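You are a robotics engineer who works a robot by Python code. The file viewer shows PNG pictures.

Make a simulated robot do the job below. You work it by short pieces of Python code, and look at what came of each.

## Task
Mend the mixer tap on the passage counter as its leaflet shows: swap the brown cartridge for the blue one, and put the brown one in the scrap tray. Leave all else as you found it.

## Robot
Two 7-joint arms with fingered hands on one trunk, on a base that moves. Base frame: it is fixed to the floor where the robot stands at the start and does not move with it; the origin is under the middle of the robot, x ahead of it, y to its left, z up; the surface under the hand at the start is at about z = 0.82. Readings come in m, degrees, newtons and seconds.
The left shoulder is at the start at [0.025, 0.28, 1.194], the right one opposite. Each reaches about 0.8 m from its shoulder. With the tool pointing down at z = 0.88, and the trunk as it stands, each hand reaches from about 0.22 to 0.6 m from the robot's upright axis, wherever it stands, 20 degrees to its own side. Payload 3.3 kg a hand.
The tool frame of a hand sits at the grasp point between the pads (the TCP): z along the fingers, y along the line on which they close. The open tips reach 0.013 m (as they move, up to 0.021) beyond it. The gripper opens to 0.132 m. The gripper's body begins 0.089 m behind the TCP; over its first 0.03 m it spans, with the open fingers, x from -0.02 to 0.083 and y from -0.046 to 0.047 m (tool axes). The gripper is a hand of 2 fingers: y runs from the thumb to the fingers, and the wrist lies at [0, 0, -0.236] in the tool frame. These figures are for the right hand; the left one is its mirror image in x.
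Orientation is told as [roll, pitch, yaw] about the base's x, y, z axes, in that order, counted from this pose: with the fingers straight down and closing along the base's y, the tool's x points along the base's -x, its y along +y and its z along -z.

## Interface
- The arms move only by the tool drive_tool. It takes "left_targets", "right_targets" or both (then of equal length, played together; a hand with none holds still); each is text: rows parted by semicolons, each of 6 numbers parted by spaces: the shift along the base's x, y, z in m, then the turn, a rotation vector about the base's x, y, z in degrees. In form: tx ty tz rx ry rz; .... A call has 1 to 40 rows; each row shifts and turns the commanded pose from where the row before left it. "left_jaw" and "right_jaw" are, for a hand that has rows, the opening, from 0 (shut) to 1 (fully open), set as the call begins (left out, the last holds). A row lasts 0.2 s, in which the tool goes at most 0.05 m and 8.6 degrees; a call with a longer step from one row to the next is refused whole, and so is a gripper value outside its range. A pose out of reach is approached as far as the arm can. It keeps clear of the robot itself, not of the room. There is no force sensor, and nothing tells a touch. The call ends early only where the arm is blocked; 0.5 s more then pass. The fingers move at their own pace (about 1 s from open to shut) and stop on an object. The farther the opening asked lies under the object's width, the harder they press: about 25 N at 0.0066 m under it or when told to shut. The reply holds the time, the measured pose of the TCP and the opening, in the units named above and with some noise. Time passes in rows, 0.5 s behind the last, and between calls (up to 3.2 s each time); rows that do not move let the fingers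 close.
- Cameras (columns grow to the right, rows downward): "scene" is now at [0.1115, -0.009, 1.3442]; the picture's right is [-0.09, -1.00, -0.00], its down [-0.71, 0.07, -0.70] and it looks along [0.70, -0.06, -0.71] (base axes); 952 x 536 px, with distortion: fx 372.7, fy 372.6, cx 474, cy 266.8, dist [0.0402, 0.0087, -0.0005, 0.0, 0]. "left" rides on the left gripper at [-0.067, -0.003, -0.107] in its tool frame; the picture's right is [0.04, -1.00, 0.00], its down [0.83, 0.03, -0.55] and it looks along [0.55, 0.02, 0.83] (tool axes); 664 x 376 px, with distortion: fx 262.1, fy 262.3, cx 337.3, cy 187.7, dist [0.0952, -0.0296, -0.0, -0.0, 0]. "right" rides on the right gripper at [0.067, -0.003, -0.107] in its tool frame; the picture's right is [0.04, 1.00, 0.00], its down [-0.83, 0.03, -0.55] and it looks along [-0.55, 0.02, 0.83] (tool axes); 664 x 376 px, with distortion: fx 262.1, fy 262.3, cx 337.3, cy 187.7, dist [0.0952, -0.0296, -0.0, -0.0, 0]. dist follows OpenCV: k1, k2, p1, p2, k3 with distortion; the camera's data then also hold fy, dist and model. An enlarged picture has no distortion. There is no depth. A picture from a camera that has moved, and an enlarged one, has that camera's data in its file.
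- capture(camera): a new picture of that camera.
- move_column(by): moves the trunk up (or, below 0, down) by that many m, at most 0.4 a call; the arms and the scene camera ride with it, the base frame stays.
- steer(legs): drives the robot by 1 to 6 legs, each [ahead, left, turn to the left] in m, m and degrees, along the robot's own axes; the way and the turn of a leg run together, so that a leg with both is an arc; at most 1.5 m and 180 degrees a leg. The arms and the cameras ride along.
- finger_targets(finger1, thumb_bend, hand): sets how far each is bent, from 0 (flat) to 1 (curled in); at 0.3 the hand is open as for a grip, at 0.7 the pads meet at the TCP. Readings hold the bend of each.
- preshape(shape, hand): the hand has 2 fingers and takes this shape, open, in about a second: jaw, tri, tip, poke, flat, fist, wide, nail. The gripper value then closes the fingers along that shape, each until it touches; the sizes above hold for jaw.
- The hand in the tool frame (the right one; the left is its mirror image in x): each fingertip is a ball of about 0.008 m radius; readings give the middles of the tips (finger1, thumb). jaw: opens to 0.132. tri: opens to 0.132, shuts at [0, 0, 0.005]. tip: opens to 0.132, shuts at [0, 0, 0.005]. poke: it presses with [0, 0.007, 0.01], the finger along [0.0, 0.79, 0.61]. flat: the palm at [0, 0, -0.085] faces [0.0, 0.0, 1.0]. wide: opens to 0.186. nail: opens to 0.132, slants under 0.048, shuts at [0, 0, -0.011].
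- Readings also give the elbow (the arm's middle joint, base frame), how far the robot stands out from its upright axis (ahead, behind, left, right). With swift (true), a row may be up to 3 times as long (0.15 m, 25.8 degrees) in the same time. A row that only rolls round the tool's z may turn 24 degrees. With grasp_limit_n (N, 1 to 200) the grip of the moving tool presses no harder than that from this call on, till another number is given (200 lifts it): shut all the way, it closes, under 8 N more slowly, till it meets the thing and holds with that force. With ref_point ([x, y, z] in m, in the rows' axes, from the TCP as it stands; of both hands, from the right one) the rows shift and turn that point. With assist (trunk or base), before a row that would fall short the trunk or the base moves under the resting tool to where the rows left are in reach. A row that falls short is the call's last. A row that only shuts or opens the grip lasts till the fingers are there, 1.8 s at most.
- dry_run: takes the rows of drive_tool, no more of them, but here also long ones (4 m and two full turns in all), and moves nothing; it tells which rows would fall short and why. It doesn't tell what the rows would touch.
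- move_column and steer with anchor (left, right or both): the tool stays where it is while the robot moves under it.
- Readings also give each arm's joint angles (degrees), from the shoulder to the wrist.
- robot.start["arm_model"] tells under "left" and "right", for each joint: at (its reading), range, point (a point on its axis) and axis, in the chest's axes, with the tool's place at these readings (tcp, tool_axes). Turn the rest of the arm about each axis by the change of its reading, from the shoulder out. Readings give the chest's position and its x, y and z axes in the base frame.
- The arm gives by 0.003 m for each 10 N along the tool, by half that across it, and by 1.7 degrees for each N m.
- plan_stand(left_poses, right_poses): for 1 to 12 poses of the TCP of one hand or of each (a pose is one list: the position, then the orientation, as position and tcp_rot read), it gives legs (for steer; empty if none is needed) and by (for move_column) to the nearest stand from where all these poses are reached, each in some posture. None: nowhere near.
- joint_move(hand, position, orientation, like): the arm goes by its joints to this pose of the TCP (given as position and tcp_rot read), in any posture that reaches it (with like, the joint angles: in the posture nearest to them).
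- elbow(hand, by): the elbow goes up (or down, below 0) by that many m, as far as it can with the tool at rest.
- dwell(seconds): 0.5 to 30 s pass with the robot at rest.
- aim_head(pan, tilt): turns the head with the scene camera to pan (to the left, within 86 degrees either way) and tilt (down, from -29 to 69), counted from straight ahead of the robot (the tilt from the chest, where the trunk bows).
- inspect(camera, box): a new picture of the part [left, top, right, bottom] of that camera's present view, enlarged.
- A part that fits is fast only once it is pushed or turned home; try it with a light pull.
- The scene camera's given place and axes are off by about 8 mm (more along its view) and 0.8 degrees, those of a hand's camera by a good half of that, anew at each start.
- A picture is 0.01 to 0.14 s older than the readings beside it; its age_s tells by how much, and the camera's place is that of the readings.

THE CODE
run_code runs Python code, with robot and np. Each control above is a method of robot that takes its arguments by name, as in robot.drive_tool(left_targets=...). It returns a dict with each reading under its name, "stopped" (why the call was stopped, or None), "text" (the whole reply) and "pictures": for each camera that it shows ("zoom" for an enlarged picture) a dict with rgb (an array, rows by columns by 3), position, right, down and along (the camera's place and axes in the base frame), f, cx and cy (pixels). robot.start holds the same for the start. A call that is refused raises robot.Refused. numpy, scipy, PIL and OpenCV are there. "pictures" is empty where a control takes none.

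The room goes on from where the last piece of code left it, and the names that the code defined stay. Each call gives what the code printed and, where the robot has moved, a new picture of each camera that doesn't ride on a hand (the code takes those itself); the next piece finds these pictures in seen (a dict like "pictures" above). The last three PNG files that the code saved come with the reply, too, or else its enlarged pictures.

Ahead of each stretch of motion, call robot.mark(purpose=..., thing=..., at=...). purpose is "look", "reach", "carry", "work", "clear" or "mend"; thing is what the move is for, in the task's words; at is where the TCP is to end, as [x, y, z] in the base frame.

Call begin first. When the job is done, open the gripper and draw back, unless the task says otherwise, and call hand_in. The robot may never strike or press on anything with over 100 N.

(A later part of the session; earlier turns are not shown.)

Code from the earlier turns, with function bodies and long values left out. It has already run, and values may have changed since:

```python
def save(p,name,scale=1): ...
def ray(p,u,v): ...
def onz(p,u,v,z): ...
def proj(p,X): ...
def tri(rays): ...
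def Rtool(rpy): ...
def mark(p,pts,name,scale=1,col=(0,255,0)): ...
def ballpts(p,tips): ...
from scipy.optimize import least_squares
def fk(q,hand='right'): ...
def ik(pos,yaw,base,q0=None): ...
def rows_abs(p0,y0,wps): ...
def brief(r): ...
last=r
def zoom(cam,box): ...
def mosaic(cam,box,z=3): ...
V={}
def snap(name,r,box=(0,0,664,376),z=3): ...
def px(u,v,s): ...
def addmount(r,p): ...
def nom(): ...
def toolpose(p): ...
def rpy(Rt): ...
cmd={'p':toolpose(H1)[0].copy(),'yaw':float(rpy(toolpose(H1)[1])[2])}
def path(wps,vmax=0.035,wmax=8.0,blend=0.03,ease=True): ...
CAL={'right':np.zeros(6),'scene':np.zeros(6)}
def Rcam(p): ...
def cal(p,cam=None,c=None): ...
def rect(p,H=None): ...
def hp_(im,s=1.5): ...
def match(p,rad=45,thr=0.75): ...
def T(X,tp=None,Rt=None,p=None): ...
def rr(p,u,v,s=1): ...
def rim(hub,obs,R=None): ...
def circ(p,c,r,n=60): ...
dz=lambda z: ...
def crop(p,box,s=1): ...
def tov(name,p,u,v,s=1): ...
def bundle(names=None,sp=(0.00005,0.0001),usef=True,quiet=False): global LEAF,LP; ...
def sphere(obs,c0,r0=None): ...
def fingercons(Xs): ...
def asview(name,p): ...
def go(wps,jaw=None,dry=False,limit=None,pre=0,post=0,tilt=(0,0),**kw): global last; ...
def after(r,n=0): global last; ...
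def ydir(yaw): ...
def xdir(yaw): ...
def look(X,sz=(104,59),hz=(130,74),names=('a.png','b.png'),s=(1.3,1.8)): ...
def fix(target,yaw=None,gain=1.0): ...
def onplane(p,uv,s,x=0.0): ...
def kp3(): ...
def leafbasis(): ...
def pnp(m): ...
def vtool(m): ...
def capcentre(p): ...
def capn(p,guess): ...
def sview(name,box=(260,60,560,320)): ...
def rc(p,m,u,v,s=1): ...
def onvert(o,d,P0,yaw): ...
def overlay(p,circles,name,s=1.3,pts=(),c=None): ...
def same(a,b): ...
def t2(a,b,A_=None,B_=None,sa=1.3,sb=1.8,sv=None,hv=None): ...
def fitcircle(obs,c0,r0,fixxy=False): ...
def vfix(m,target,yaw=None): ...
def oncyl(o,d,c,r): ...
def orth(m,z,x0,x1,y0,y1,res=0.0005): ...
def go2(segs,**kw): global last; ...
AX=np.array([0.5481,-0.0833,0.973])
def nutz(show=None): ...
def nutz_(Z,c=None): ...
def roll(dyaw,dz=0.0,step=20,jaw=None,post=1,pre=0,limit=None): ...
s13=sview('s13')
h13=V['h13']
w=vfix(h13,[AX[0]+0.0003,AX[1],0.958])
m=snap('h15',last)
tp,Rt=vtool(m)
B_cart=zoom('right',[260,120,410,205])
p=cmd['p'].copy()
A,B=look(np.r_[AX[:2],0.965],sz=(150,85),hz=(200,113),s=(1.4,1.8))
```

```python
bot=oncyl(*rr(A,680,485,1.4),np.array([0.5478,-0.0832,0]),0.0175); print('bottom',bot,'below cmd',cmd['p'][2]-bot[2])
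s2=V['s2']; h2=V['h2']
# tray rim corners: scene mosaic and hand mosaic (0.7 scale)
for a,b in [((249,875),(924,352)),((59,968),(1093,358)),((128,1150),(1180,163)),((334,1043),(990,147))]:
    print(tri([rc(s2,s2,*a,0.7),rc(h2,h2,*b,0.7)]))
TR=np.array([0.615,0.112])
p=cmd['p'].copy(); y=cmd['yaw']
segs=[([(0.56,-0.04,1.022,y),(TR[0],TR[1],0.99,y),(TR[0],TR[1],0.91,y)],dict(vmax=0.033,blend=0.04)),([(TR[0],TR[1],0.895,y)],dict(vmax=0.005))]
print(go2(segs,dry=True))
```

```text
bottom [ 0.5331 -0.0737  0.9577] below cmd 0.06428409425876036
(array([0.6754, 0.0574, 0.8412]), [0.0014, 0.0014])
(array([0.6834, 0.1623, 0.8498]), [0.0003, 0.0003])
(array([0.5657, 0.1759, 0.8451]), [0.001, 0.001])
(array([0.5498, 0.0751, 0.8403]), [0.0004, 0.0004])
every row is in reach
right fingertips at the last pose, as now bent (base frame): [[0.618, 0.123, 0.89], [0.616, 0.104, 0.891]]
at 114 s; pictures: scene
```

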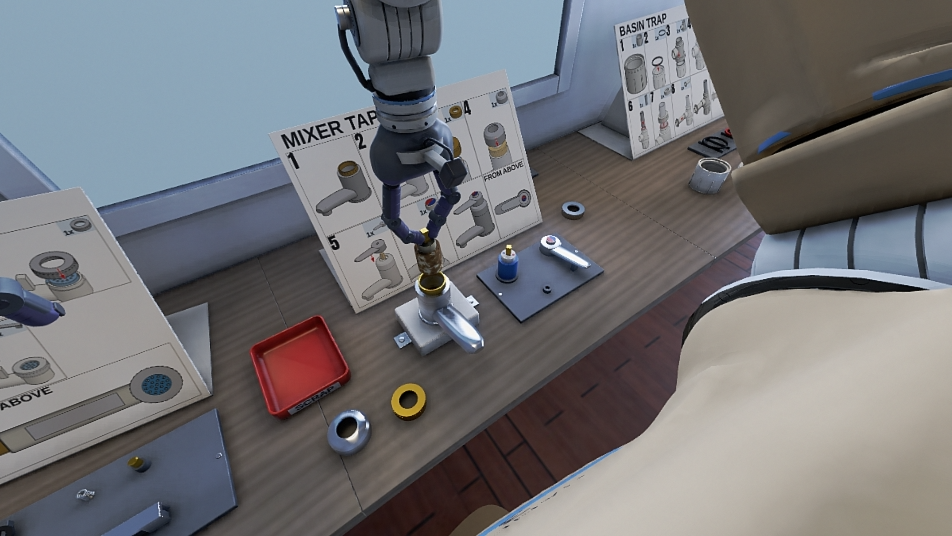

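```python
robot.mark(purpose='carry',thing='brown cartridge',at=[TR[0],TR[1],0.894])
r=go2(segs,post=1)
A,B=look(np.r_[TR,0.85],sz=(150,85),hz=(260,147),s=(1.3,1.8))
Zb_=zoom('scene',[400,258,466,310]); Zb_['cam']='scene'; save(Zb_,'c.png')
```

```text
t 118.1 rows 16 stopped None | cmd [ 0.615  0.112  0.895 -8.   ] | tool [0.616  0.1114 0.8933] [ 0.17 -0.07 -7.66] err mm [ 1.  -0.6 -1.7] | w 0.0054 [0.69, 0.69] [[-0.0002, 0.0105, 0.0046], [-0.0001, -0.0092, 0.0036]] | q [106.8, -14.5, -127.9, 55.6, -61.4, 34.9, 81.8]
at 118 s; pictures: scene, a.png, b.png, c.png
```

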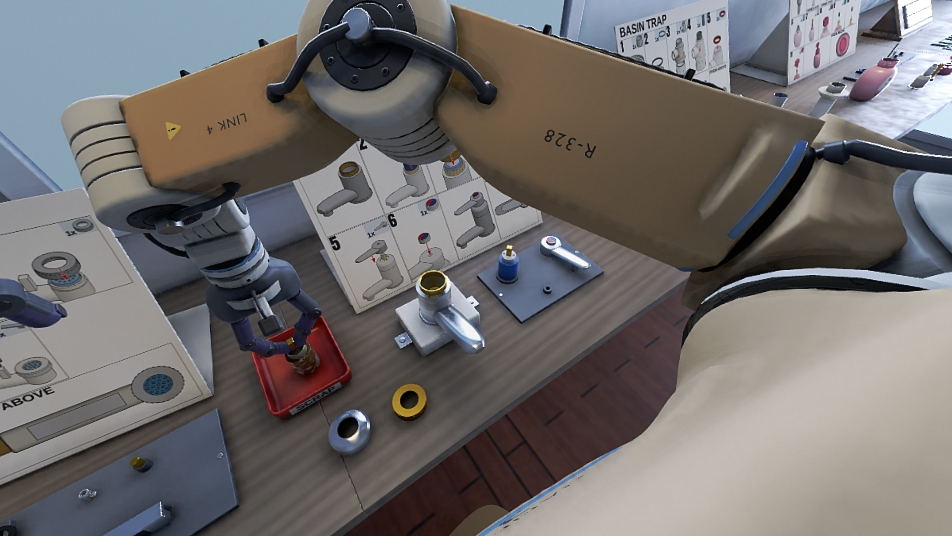

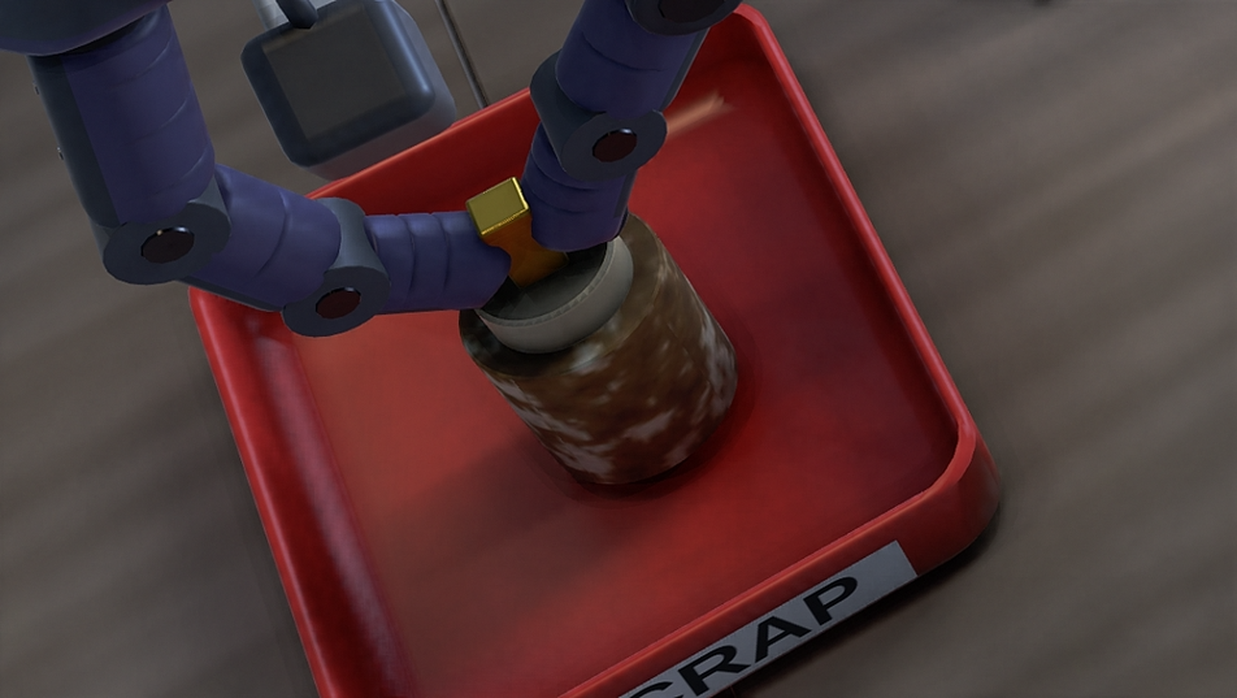

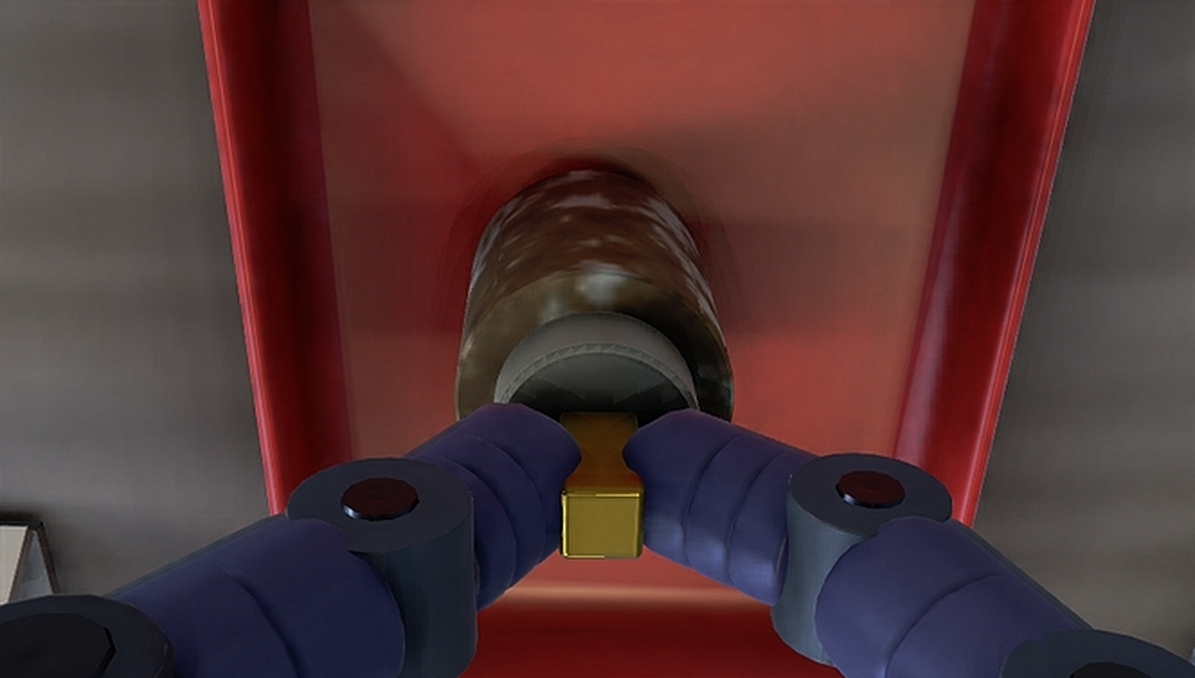

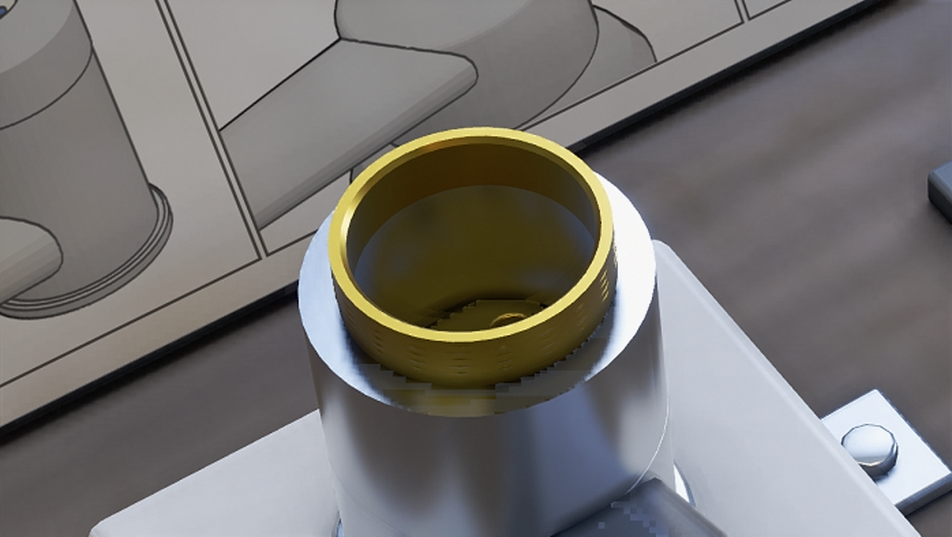

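```python
p=cmd['p'].copy(); y=cmd['yaw']
r=go([(p[0],p[1],p[2]-0.0015,y)],post=0)
robot.mark(purpose='clear',thing='brown cartridge',at=[TR[0],TR[1],0.93])
r=go([(p[0],p[1],p[2]-0.0015,y)],jaw=0.24,post=1)
BL=np.array([0.5372,-0.2368]); GY=123.0
robot.mark(purpose='reach',thing='blue cartridge',at=[BL[0],BL[1],0.901])
segs=[([(p[0],p[1],0.95,y),(0.585,0.03,0.99,20),(0.545,-0.16,0.985,90),(BL[0]-0.001,BL[1]-0.001,0.96,116),(BL[0]-0.001,BL[1]-0.001,0.922,GY)],dict(vmax=0.035,wmax=8.4,blend=0.025))]
print(go2(segs,dry=True))
r=go2(segs,post=2)
m=snap('h16',last); save(m,'c.png',0.7)
A,B=look(np.r_[BL,0.88],sz=(110,62),hz=(200,113))
s16=sview('s16')
```

```text
t 118.7 rows 1 stopped None | cmd [ 0.615   0.112   0.8935 -8.    ] | tool [0.6165 0.1134 0.8935] [ 0.18 -0.05 -7.59] err mm [ 1.5  1.4 -0. ] | w 0.0054 [0.69, 0.69] [[-0.0002, 0.0105, 0.0046], [-0.0001, -0.0092, 0.0036]] | q [106.7, -14.5, -127.8, 55.7, -61.4, 34.7, 81.8]
t 120.0 rows 2 stopped None | cmd [ 0.615   0.112   0.8935 -8.    ] | tool [0.6162 0.1135 0.8932] [ 0.18 -0.05 -7.59] err mm [ 1.2  1.5 -0.3] | w 0.0328 [0.6, 0.6] [[-0.0005, 0.0239, 0.005], [0.0, -0.0251, 0.0058]] | q [106.7, -14.5, -127.8, 55.8, -61.4, 34.6, 81.9]
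every row is in reach
right fingertips at the last pose, as now bent (base frame): [[0.518, -0.25, 0.917], [0.559, -0.223, 0.917]]
t 125.2 rows 21 stopped None | cmd [  0.5362  -0.2378   0.922  123.    ] | tool [ 0.5375 -0.2375  0.9213] [  0.26  -0.35 123.13] err mm [ 1.3  0.3 -0.7] | w 0.033 [0.6, 0.6] [[-0.0005, 0.0239, 0.005], [0.0, -0.0251, 0.0058]] | q [124.0, 49.9, -132.8, 101.8, -69.6, 16.7, -76.2]
matches 132 rms px 0.06
pnp scene n 132 rms 0.062 d mm [ 0.14 -0.03 -0.04] deg [-0.006 -0.003 -0.003]
at 125 s; pictures: scene, c.png, a.png, b.png
```

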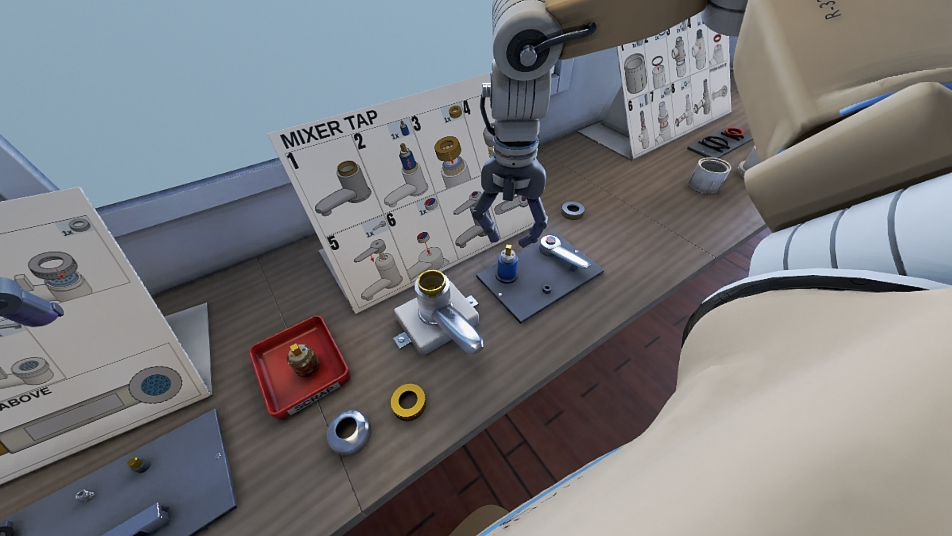

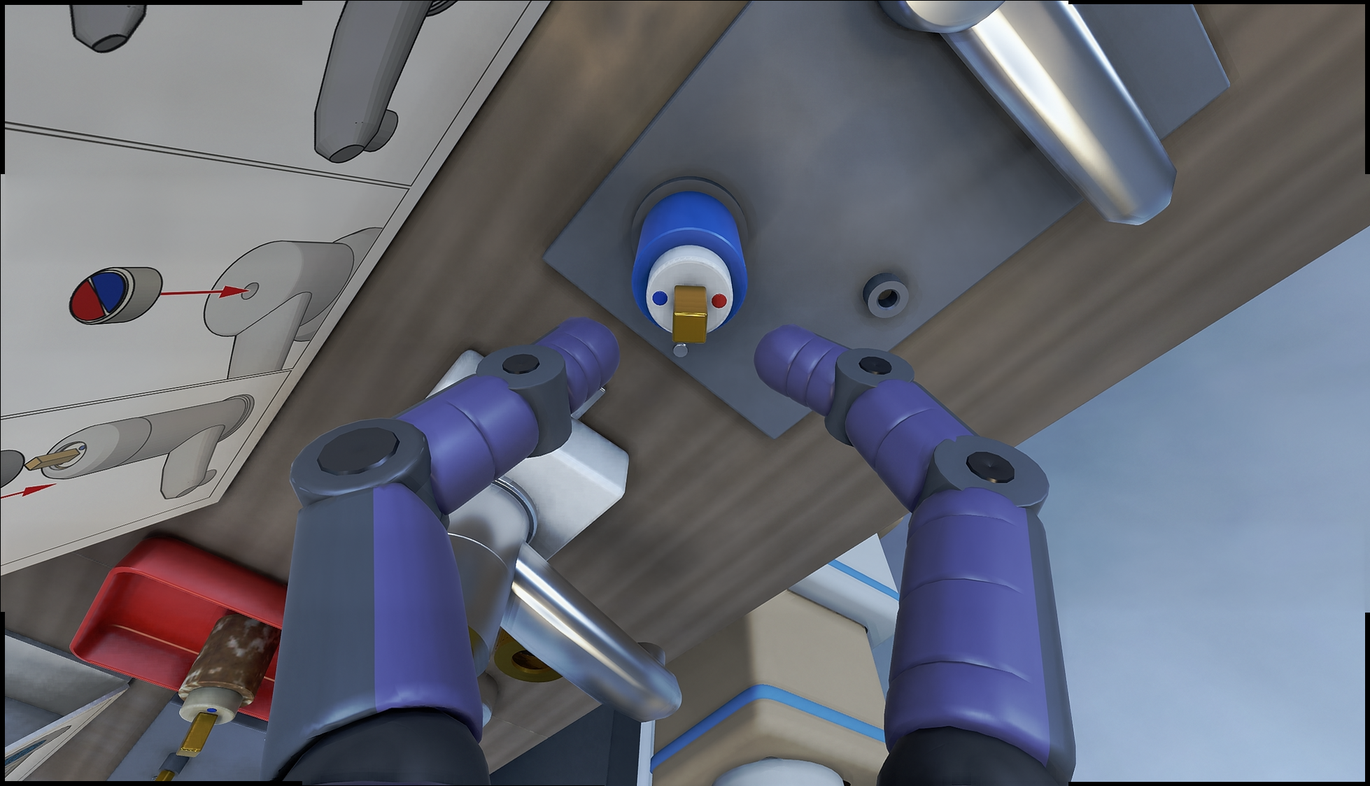

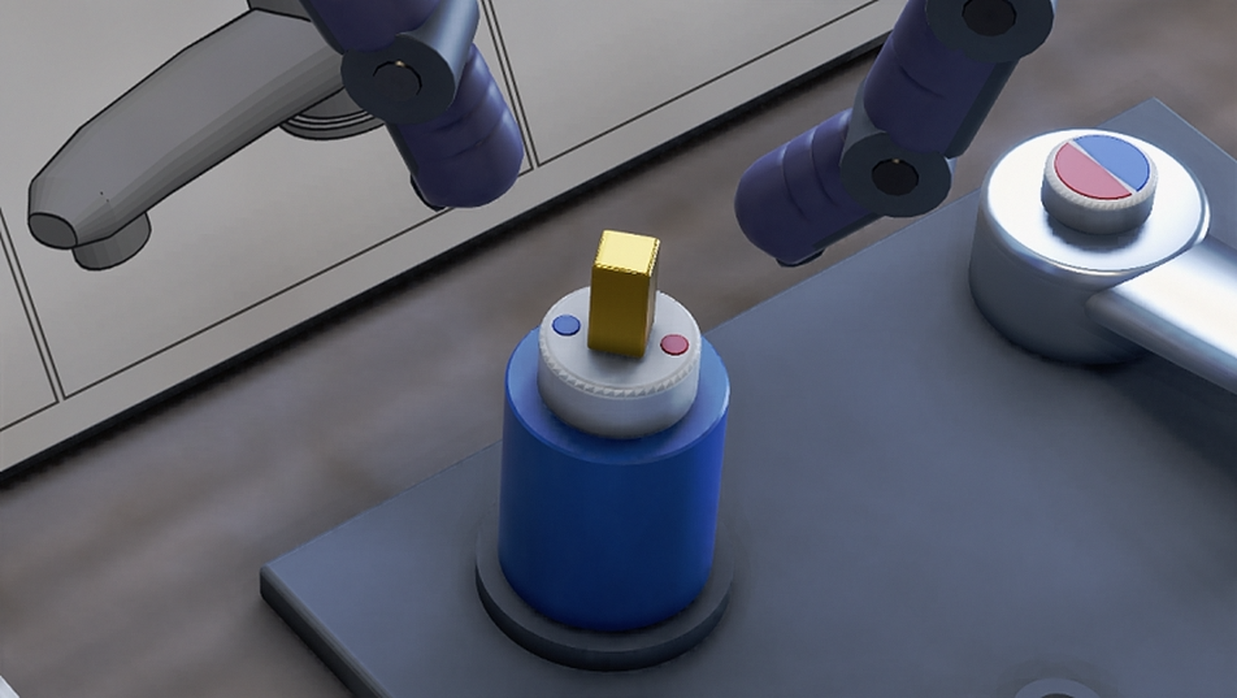

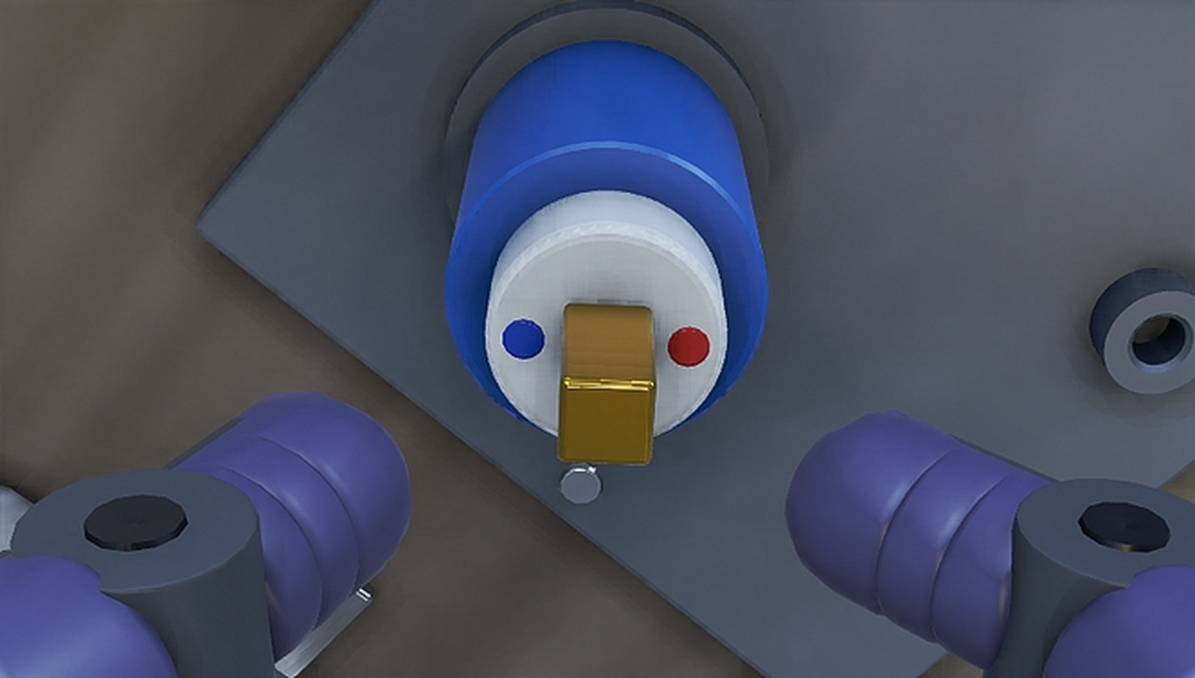

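```python
h16=V['h16']
try: pnp(h16); tp,Rt=vtool(h16); print(tp,rpy(Rt))
except Exception as e: print('no pnp',e); h16['c']=CAL['right'].copy(); tp,Rt=toolpose(h16)
Rb,e1=t2((674,345),(688,346),sv=s16,hv=h16); Bb_,e2=t2((566,325),(523,339),sv=s16,hv=h16); Sb_,e3=t2((627,251),(606,423),sv=s16,hv=h16)
d=Rb-Bb_; print(Rb,Bb_,(Rb+Bb_)/2,np.degrees(np.arctan2(d[1],d[0])),np.linalg.norm(d),Sb_,e1,e2,e3)
print('in tool',T((Rb+Bb_)/2,tp,Rt),T(Sb_,tp,Rt),Rt.T@d)
print('foot',oncyl(*rc(A,s16,600,632,1.3),(Rb+Bb_)/2,0.0175))
```

```text
matches 22 rms px 0.16
pnp right n 22 rms 0.17600000000000002 d mm [-0.46 -0.45  0.46] deg [-0.383 -0.218 -0.141]
[ 0.538  -0.2365  0.9212] [  0.0155  -0.7468 123.1233]
[ 0.5302 -0.2415  0.8835] [ 0.5445 -0.2325  0.8837] [ 0.5373 -0.237   0.8836] -147.71052322284405 0.01687876023547041 [ 0.5373 -0.2372  0.9013] [0.0001, 0.0001] [0.0001, 0.0001] [0.0001, 0.0001]
in tool [0.0006 0.0008 0.0375] [0.0005 0.0009 0.0198] [-0.0002  0.0169  0.0002]
foot [ 0.5256 -0.224   0.8343]
at 125 s; pictures: none, as the robot has not moved
```

```python
p=cmd['p']+[-0.0007,-0.0006,-0.0218]; y=cmd['yaw']-0.7
r=go([(*p,y)],vmax=0.007,jaw=0.17,post=2)
Bx=zoom('right',[260,120,410,205]); Bx['cam']='right'; save(Bx,'a.png',1.8)
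m=snap('h17',last,box=(0,0,500,376))
try: pnp(m); print(vtool(m)[0],rpy(vtool(m)[1]))
except Exception as e: print(e)
```

```text
t 126.7 rows 7 stopped None | cmd [  0.5355  -0.2384   0.9002 122.3   ] | tool [ 0.5376 -0.2367  0.9002] [  0.16  -0.13 122.63] err mm [2.1 1.7 0. ] | w 0.0231 [0.63, 0.63] [[-0.0003, 0.0191, 0.0051], [0.0005, -0.0201, 0.0037]] | q [118.6, 51.2, -128.6, 101.6, -70.4, 12.9, -75.9]
matches 15 rms px 0.13
pnp right n 15 rms 0.144 d mm [-0.58  0.17  0.44] deg [-0.341 -0.149 -0.061]
[ 0.5377 -0.2353  0.9004] [  0.0146  -0.48   122.5933]
at 127 s; pictures: scene, a.png
```

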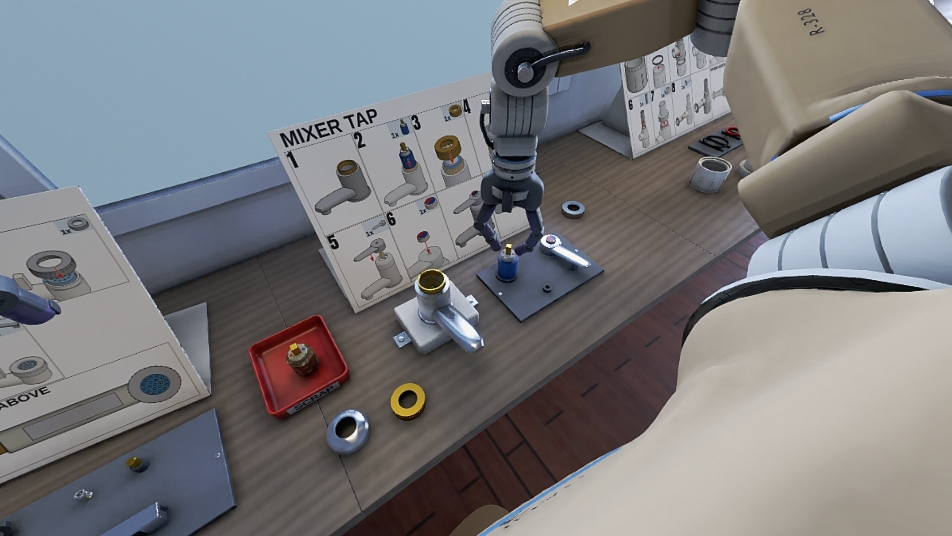

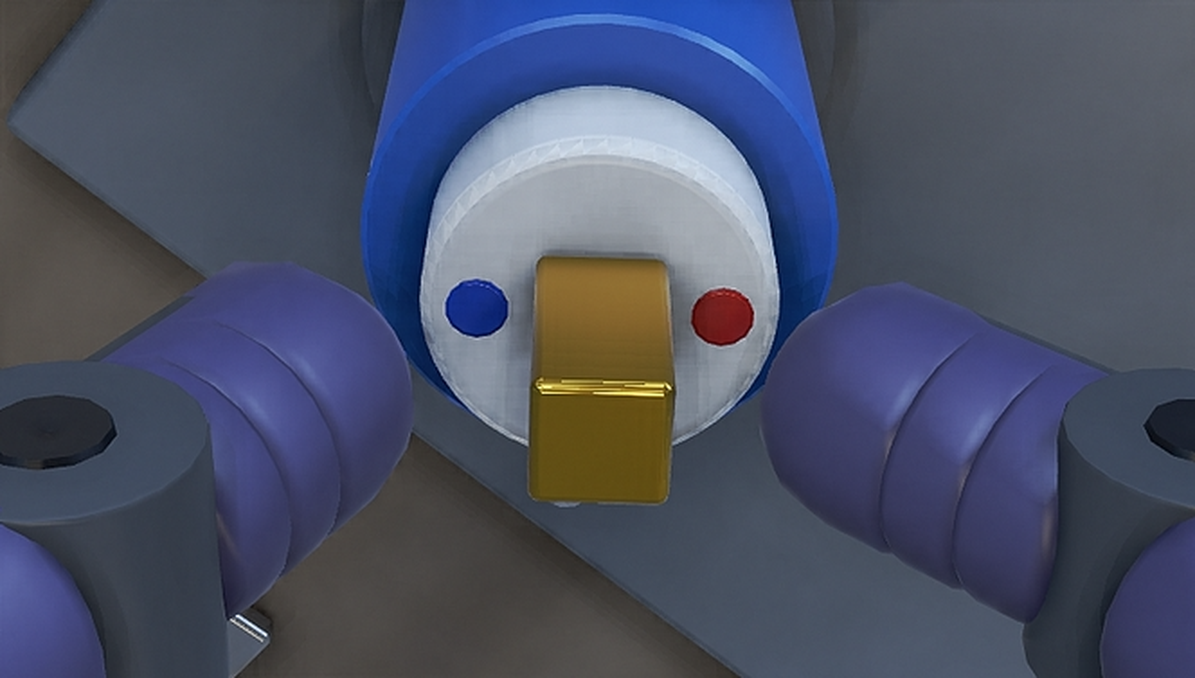

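```python
p=cmd['p']+[-0.0002,-0.0014,-0.001]; y=cmd['yaw']
r=go([(*p,y)],jaw=0.0,limit=25,pre=0,post=4)
Bx=zoom('right',[260,120,410,205]); Bx['cam']='right'; save(Bx,'a.png',1.8)
Ax=look(np.r_[BL,0.87],sz=(100,57),hz=(200,113),names=('b.png','c.png'))
```

```text
t 128.1 rows 5 stopped None | cmd [  0.5353  -0.2398   0.8992 122.3   ] | tool [ 0.5363 -0.2362  0.8977] [  0.28  -0.16 122.61] err mm [ 1.   3.6 -1.5] | w 0.0064 [0.7, 0.68] [[0.0003, 0.009, 0.0053], [0.0003, -0.0095, 0.0032]] | q [118.5, 51.4, -128.7, 101.5, -70.3, 12.8, -76.1]
at 128 s; pictures: scene, a.png, b.png, c.png
```

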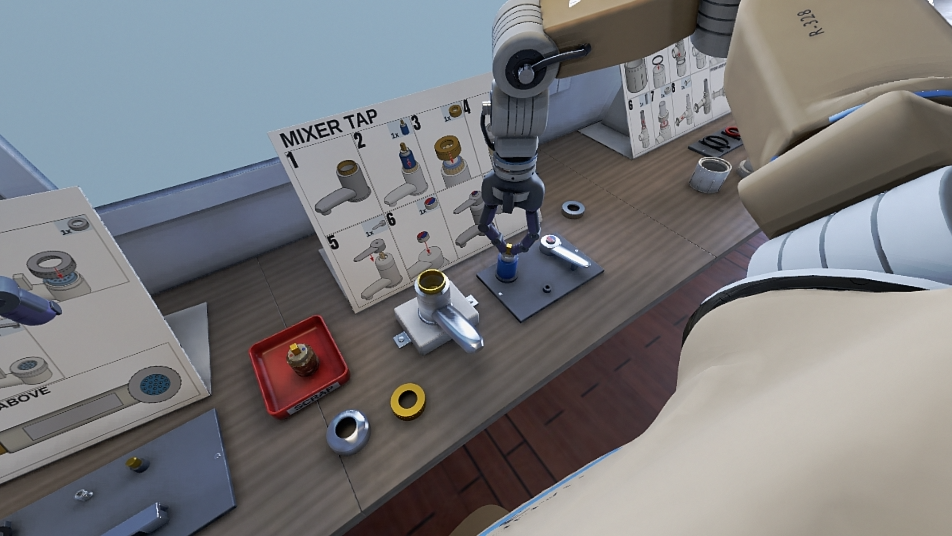

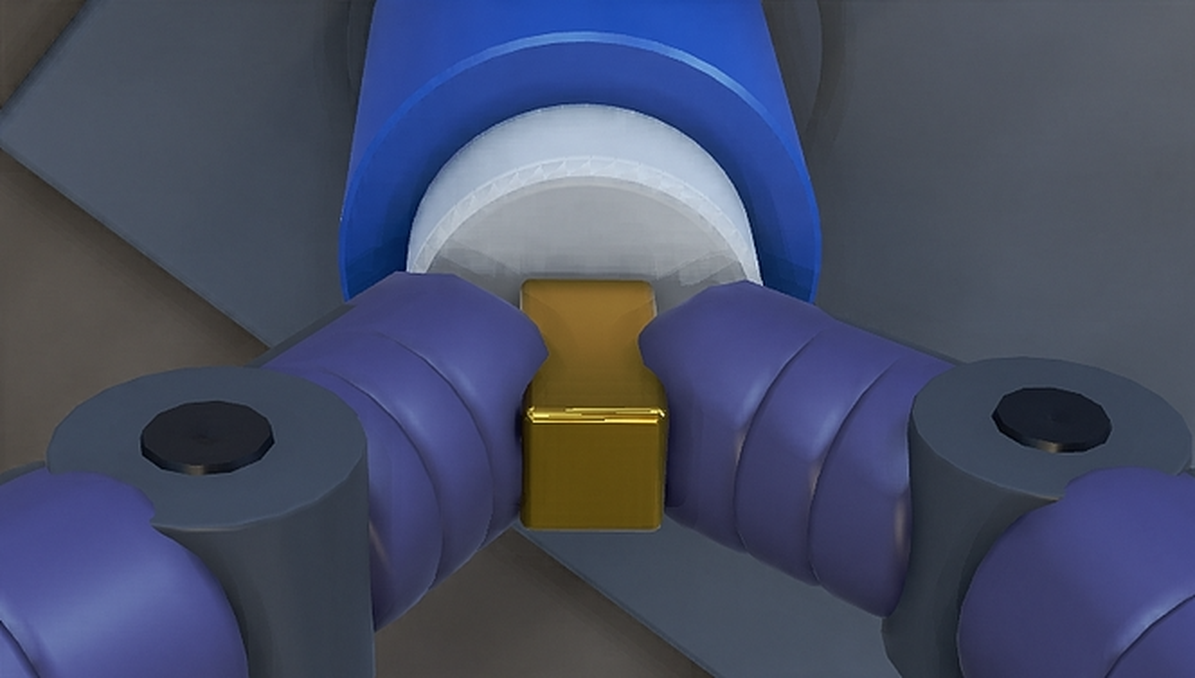

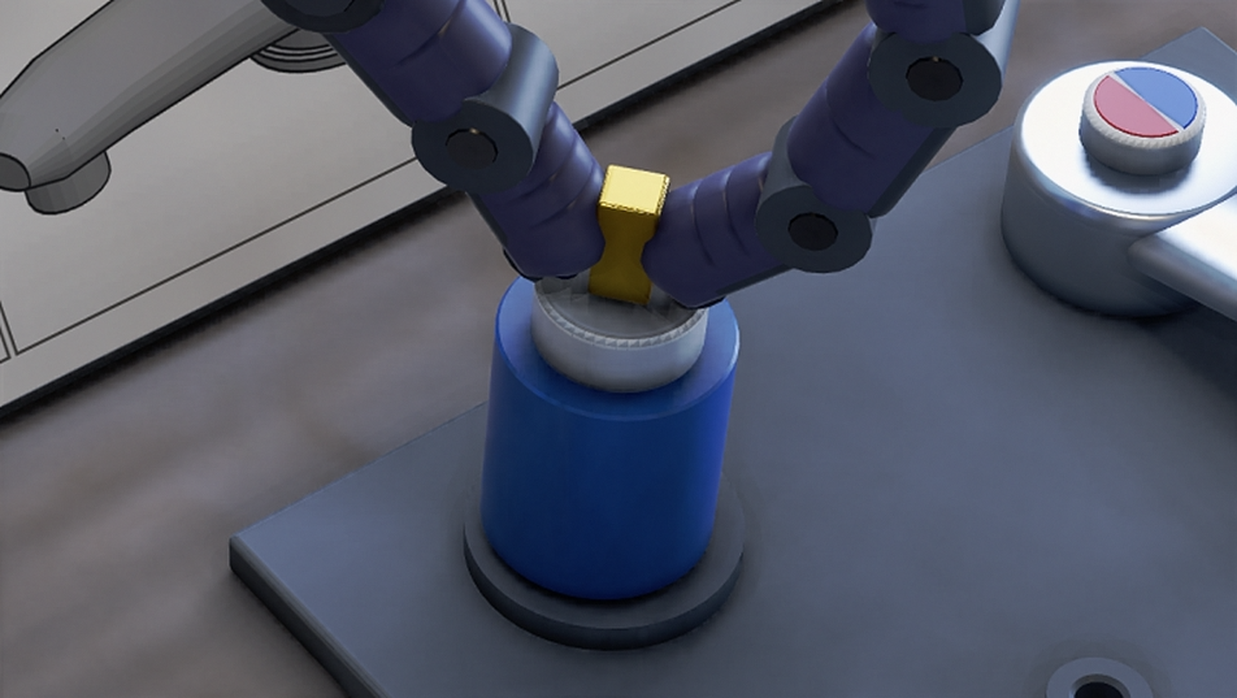

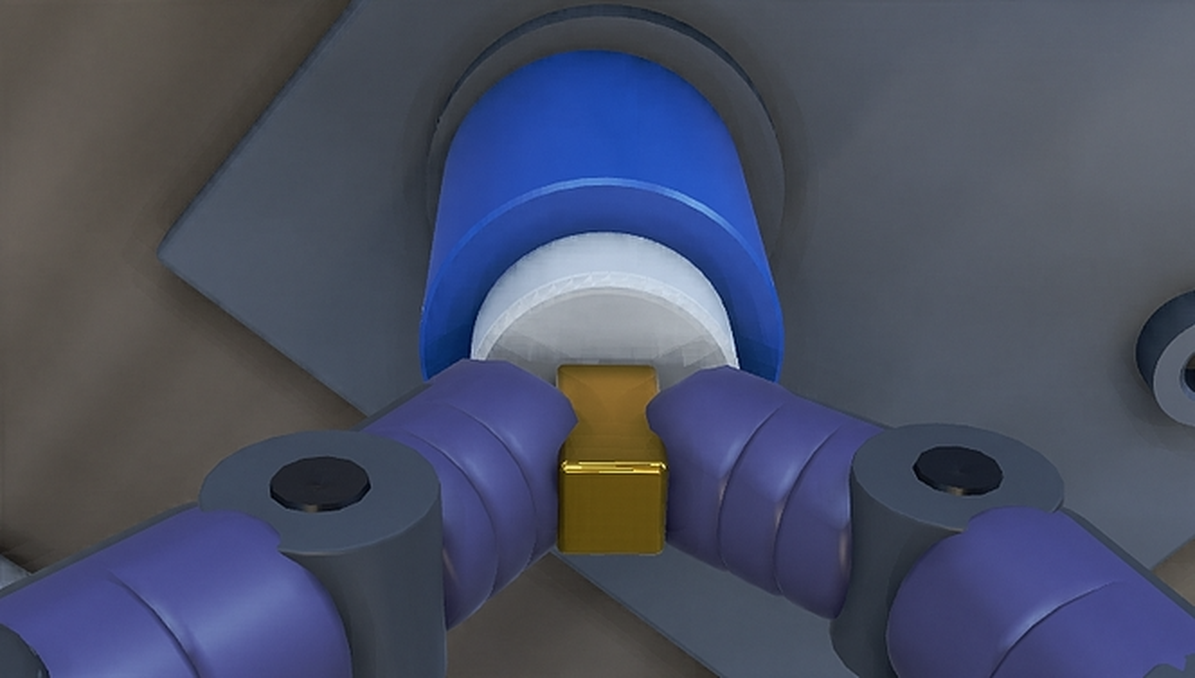

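```python
robot.mark(purpose='carry',thing='blue cartridge',at=[AX[0],AX[1],0.957])
p=cmd['p'].copy(); y=cmd['yaw']
segs=[([(p[0],p[1],p[2]+0.014,y)],dict(vmax=0.007,ease=False)),([(p[0],p[1],0.97,y-25),(0.541,-0.18,1.018,55),(0.546,-0.0845,1.018,0),(0.546,-0.0845,1.001,-8.2)],dict(vmax=0.03,wmax=8.4,blend=0.02))]
print(go2(segs,dry=True))
r=go2(segs,post=3)
m=snap('h18',last); pnp(m); tp,Rt=vtool(m); print(tp,rpy(Rt)); s18=sview('s18')
A,B=look(np.r_[AX[:2],0.955],sz=(130,74),hz=(200,113),s=(1.4,2))
```

```text
every row is in reach
right fingertips at the last pose, as now bent (base frame): [[0.549, -0.074, 0.996], [0.546, -0.092, 0.998]]
t 132.8 rows 23 stopped None | cmd [ 0.546  -0.0845  1.001  -8.2   ] | tool [ 0.5473 -0.082   1.0008] [ 0.44  0.02 -8.01] err mm [ 1.3  2.5 -0.2] | w 0.0063 [0.7, 0.68] [[0.0003, 0.009, 0.0053], [0.0003, -0.0095, 0.0032]] | q [127.0, 29.2, -117.2, 104.2, -73.6, 27.3, 79.5]
matches 81 rms px 0.1
pnp right n 81 rms 0.122 d mm [-1.07  0.9   0.14] deg [-0.101 -0.027  0.062]
[ 0.5482 -0.0832  1.0013] [ 0.4588 -0.0797 -8.0789]
matches 121 rms px 0.07
pnp scene n 121 rms 0.066 d mm [ 0.18 -0.02 -0.01] deg [-0.005 -0.003  0.002]
at 133 s; pictures: scene, a.png, b.png
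```

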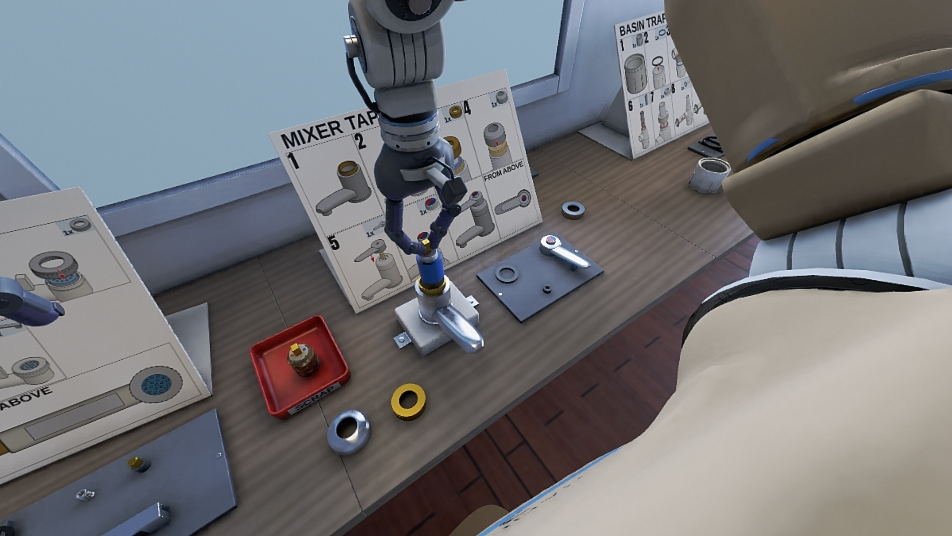

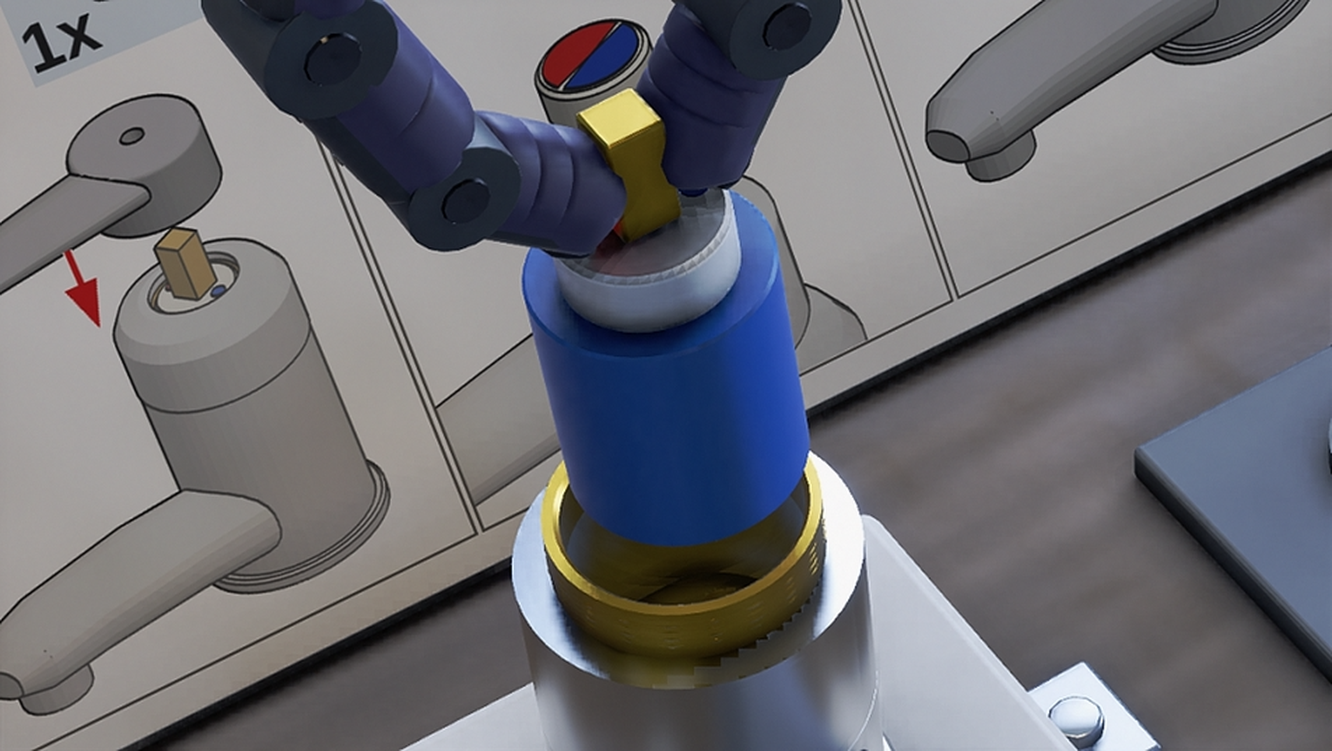

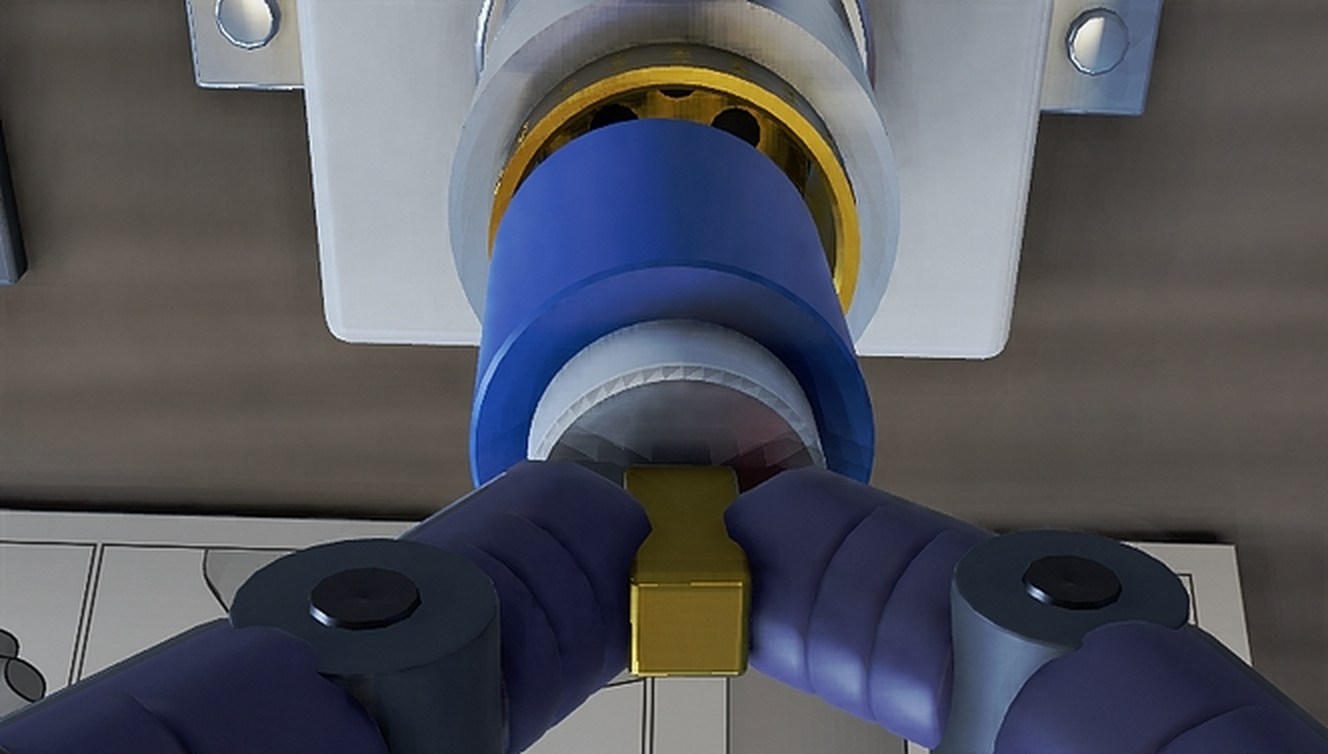

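```python
h18=V['h18']
ST,e=t2((621,115),(688,629),sa=1.4,sb=2,sv=s18,hv=h18); print('stem top',ST,e)
def fitaxis(ST,rims,r=None):
    R_=[[rc(p,mv,*uv,s) for p,mv,s,pts in obs for uv in pts] for obs,L in rims]
    def f(x):
        ax=np.array([x[0],x[1],-1.]); ax/=np.linalg.norm(ax); out=[]
        for k,rays in enumerate(R_):
            c=ST+ax*x[3+k]
            for o,d in rays:
                X=o+d*((c-o)@ax)/(d@ax); out.append(np.linalg.norm(X-c)-x[2])
        return np.array(out)*1000
    s=least_squares(f,np.r_[0,0,0.0175,[L for _,L in rims]],x_scale=0.001); return s.x,np.round(s.fun,2)
rims=[([(A,s18,1.4,[(580,505),(620,535),(680,546),(740,533),(790,497),(808,455)]),(B,h18,2,[(520,185),(570,142),(655,118),(740,140),(800,195)])],0.067),
      ([(A,s18,1.4,[(523,285),(550,330),(640,357),(720,338),(770,290),(780,250)]),(B,h18,2,[(472,420),(520,330),(590,277),(675,258),(770,285),(845,360),(874,435)])],0.029)]
x,e=fitaxis(ST,rims); print(x,e); ax=np.array([x[0],x[1],-1.]); ax/=np.linalg.norm(ax); print('tilt deg',np.degrees(x[:2]),'foot',ST+ax*x[3])
# yaw of the stem from its top face in the hand picture
cs=[onz(cal(B,c=h18['c']),*px(*uv,2),ST[2]) for uv in [(634,583),(747,585),(742,675),(632,674)]]
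for a,b in ((0,1),(3,2)): d=cs[b]-cs[a]; print(np.degrees(np.arctan2(d[1],d[0])))
for a,b in ((0,3),(1,2)): d=cs[b]-cs[a]; print(np.degrees(np.arctan2(d[1],d[0]))+90)
overlay(A,[(ST+ax*x[3],x[2]),(ST+ax*x[4],x[2]),(np.r_[AX[:2],0.926],0.0186)],'a.png',1.4,c=s18['c'])
overlay(B,[(ST+ax*x[3],x[2]),(ST+ax*x[4],x[2]),(np.r_[AX[:2],0.926],0.0186)],'b.png',2,c=h18['c'])
```

```text
stem top [ 0.5468 -0.0822  1.0059] [0.0001, 0.0001]
[ 0.0008 -0.0409  0.0172  0.0678  0.0281] [ 0.13 -0.11 -0.12  0.03  0.23  0.04 -0.01 -0.13 -0.03 -0.    0.24  0.08 -0.11 -0.19  0.32  0.33  0.38 -0.16 -0.43 -0.1   0.12 -0.22 -0.48  0.18]
tilt deg [ 0.0479 -2.3406] foot [ 0.5469 -0.085   0.9382]
82.48224180263665
82.96501798388763
81.85073257786013
82.23375110507772
at 133 s; pictures: a.png, b.png
```

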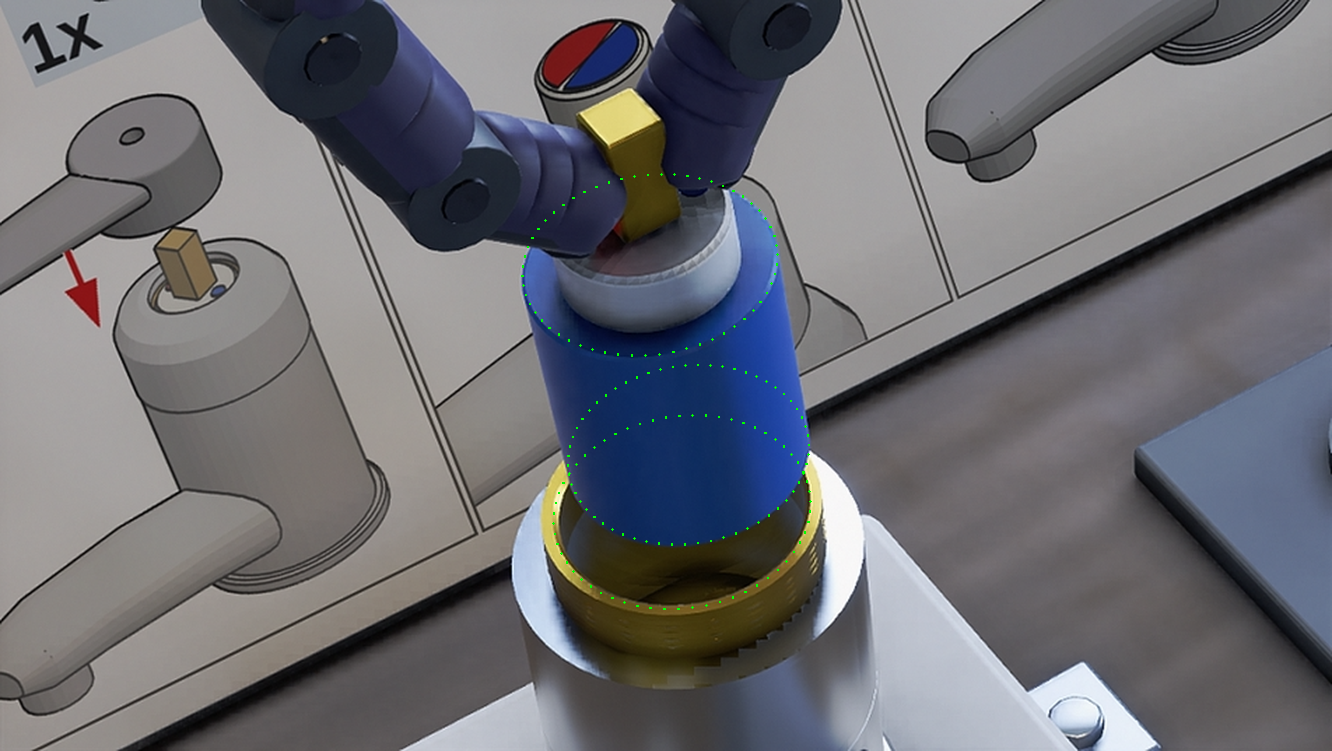

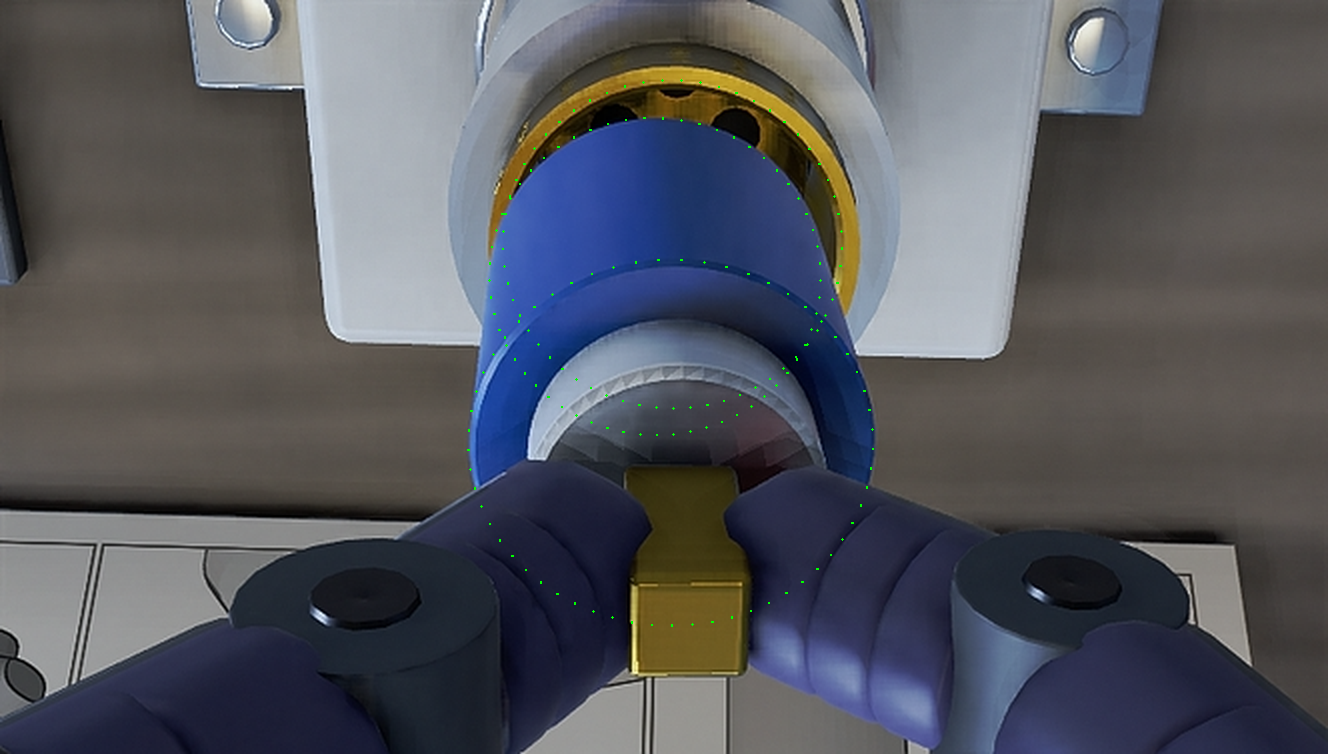

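```python
CART_T={'top':T(ST,*vtool(h18)),'foot':T(ST+ax*x[3],*vtool(h18))}; print(CART_T); B_prev=B
p=cmd['p']+[0.0013,-0.0009,-0.0085]; y=cmd['yaw']-0.1
r=go([(*p,y)],vmax=0.003,tilt=(2.3,0),post=2)
m=snap('h19',last); pnp(m); tp,Rt=vtool(m); print(tp,rpy(Rt))
top=tp+Rt@CART_T['top']; foot=tp+Rt@CART_T['foot']; print(top,foot)
A,B=look(np.r_[AX[:2],0.95],sz=(130,74),hz=(200,113),s=(1.4,2))
s19=sview('s19')
overlay(A,[(foot,0.0172)],'a.png',1.4,c=s19['c'],pts=[top]); overlay(B,[(foot,0.0172)],'b.png',2,c=m['c'],pts=[top])
```

```text
{'top': array([ 0.0015,  0.0008, -0.0046]), 'foot': array([ 0.0011, -0.0025,  0.0631])}
t 134.2 rows 6 stopped None | cmd [ 0.5473 -0.0854  0.9925 -8.3   ] | tool [ 0.55   -0.0829  0.9937] [ 2.53  0.5  -7.88] err mm [2.7 2.5 1.2] | w 0.0063 [0.7, 0.68] [[0.0003, 0.009, 0.0053], [0.0003, -0.0095, 0.0032]] | q [126.8, 30.9, -118.9, 104.5, -70.8, 27.3, 78.7]
matches 71 rms px 0.11
pnp right n 71 rms 0.118 d mm [-1.41 -0.37 -0.37] deg [-0.015 -0.074  0.03 ]
[ 0.5494 -0.0845  0.9938] [ 2.4861  0.4885 -7.9515]
[ 0.548  -0.0837  0.9985] [ 0.5477 -0.084   0.9306]
matches 123 rms px 0.09
pnp scene n 123 rms 0.09200000000000001 d mm [ 0.14 -0.06 -0.02] deg [-0.007 -0.003 -0.001]
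at 134 s; pictures: scene, a.png, b.png
```

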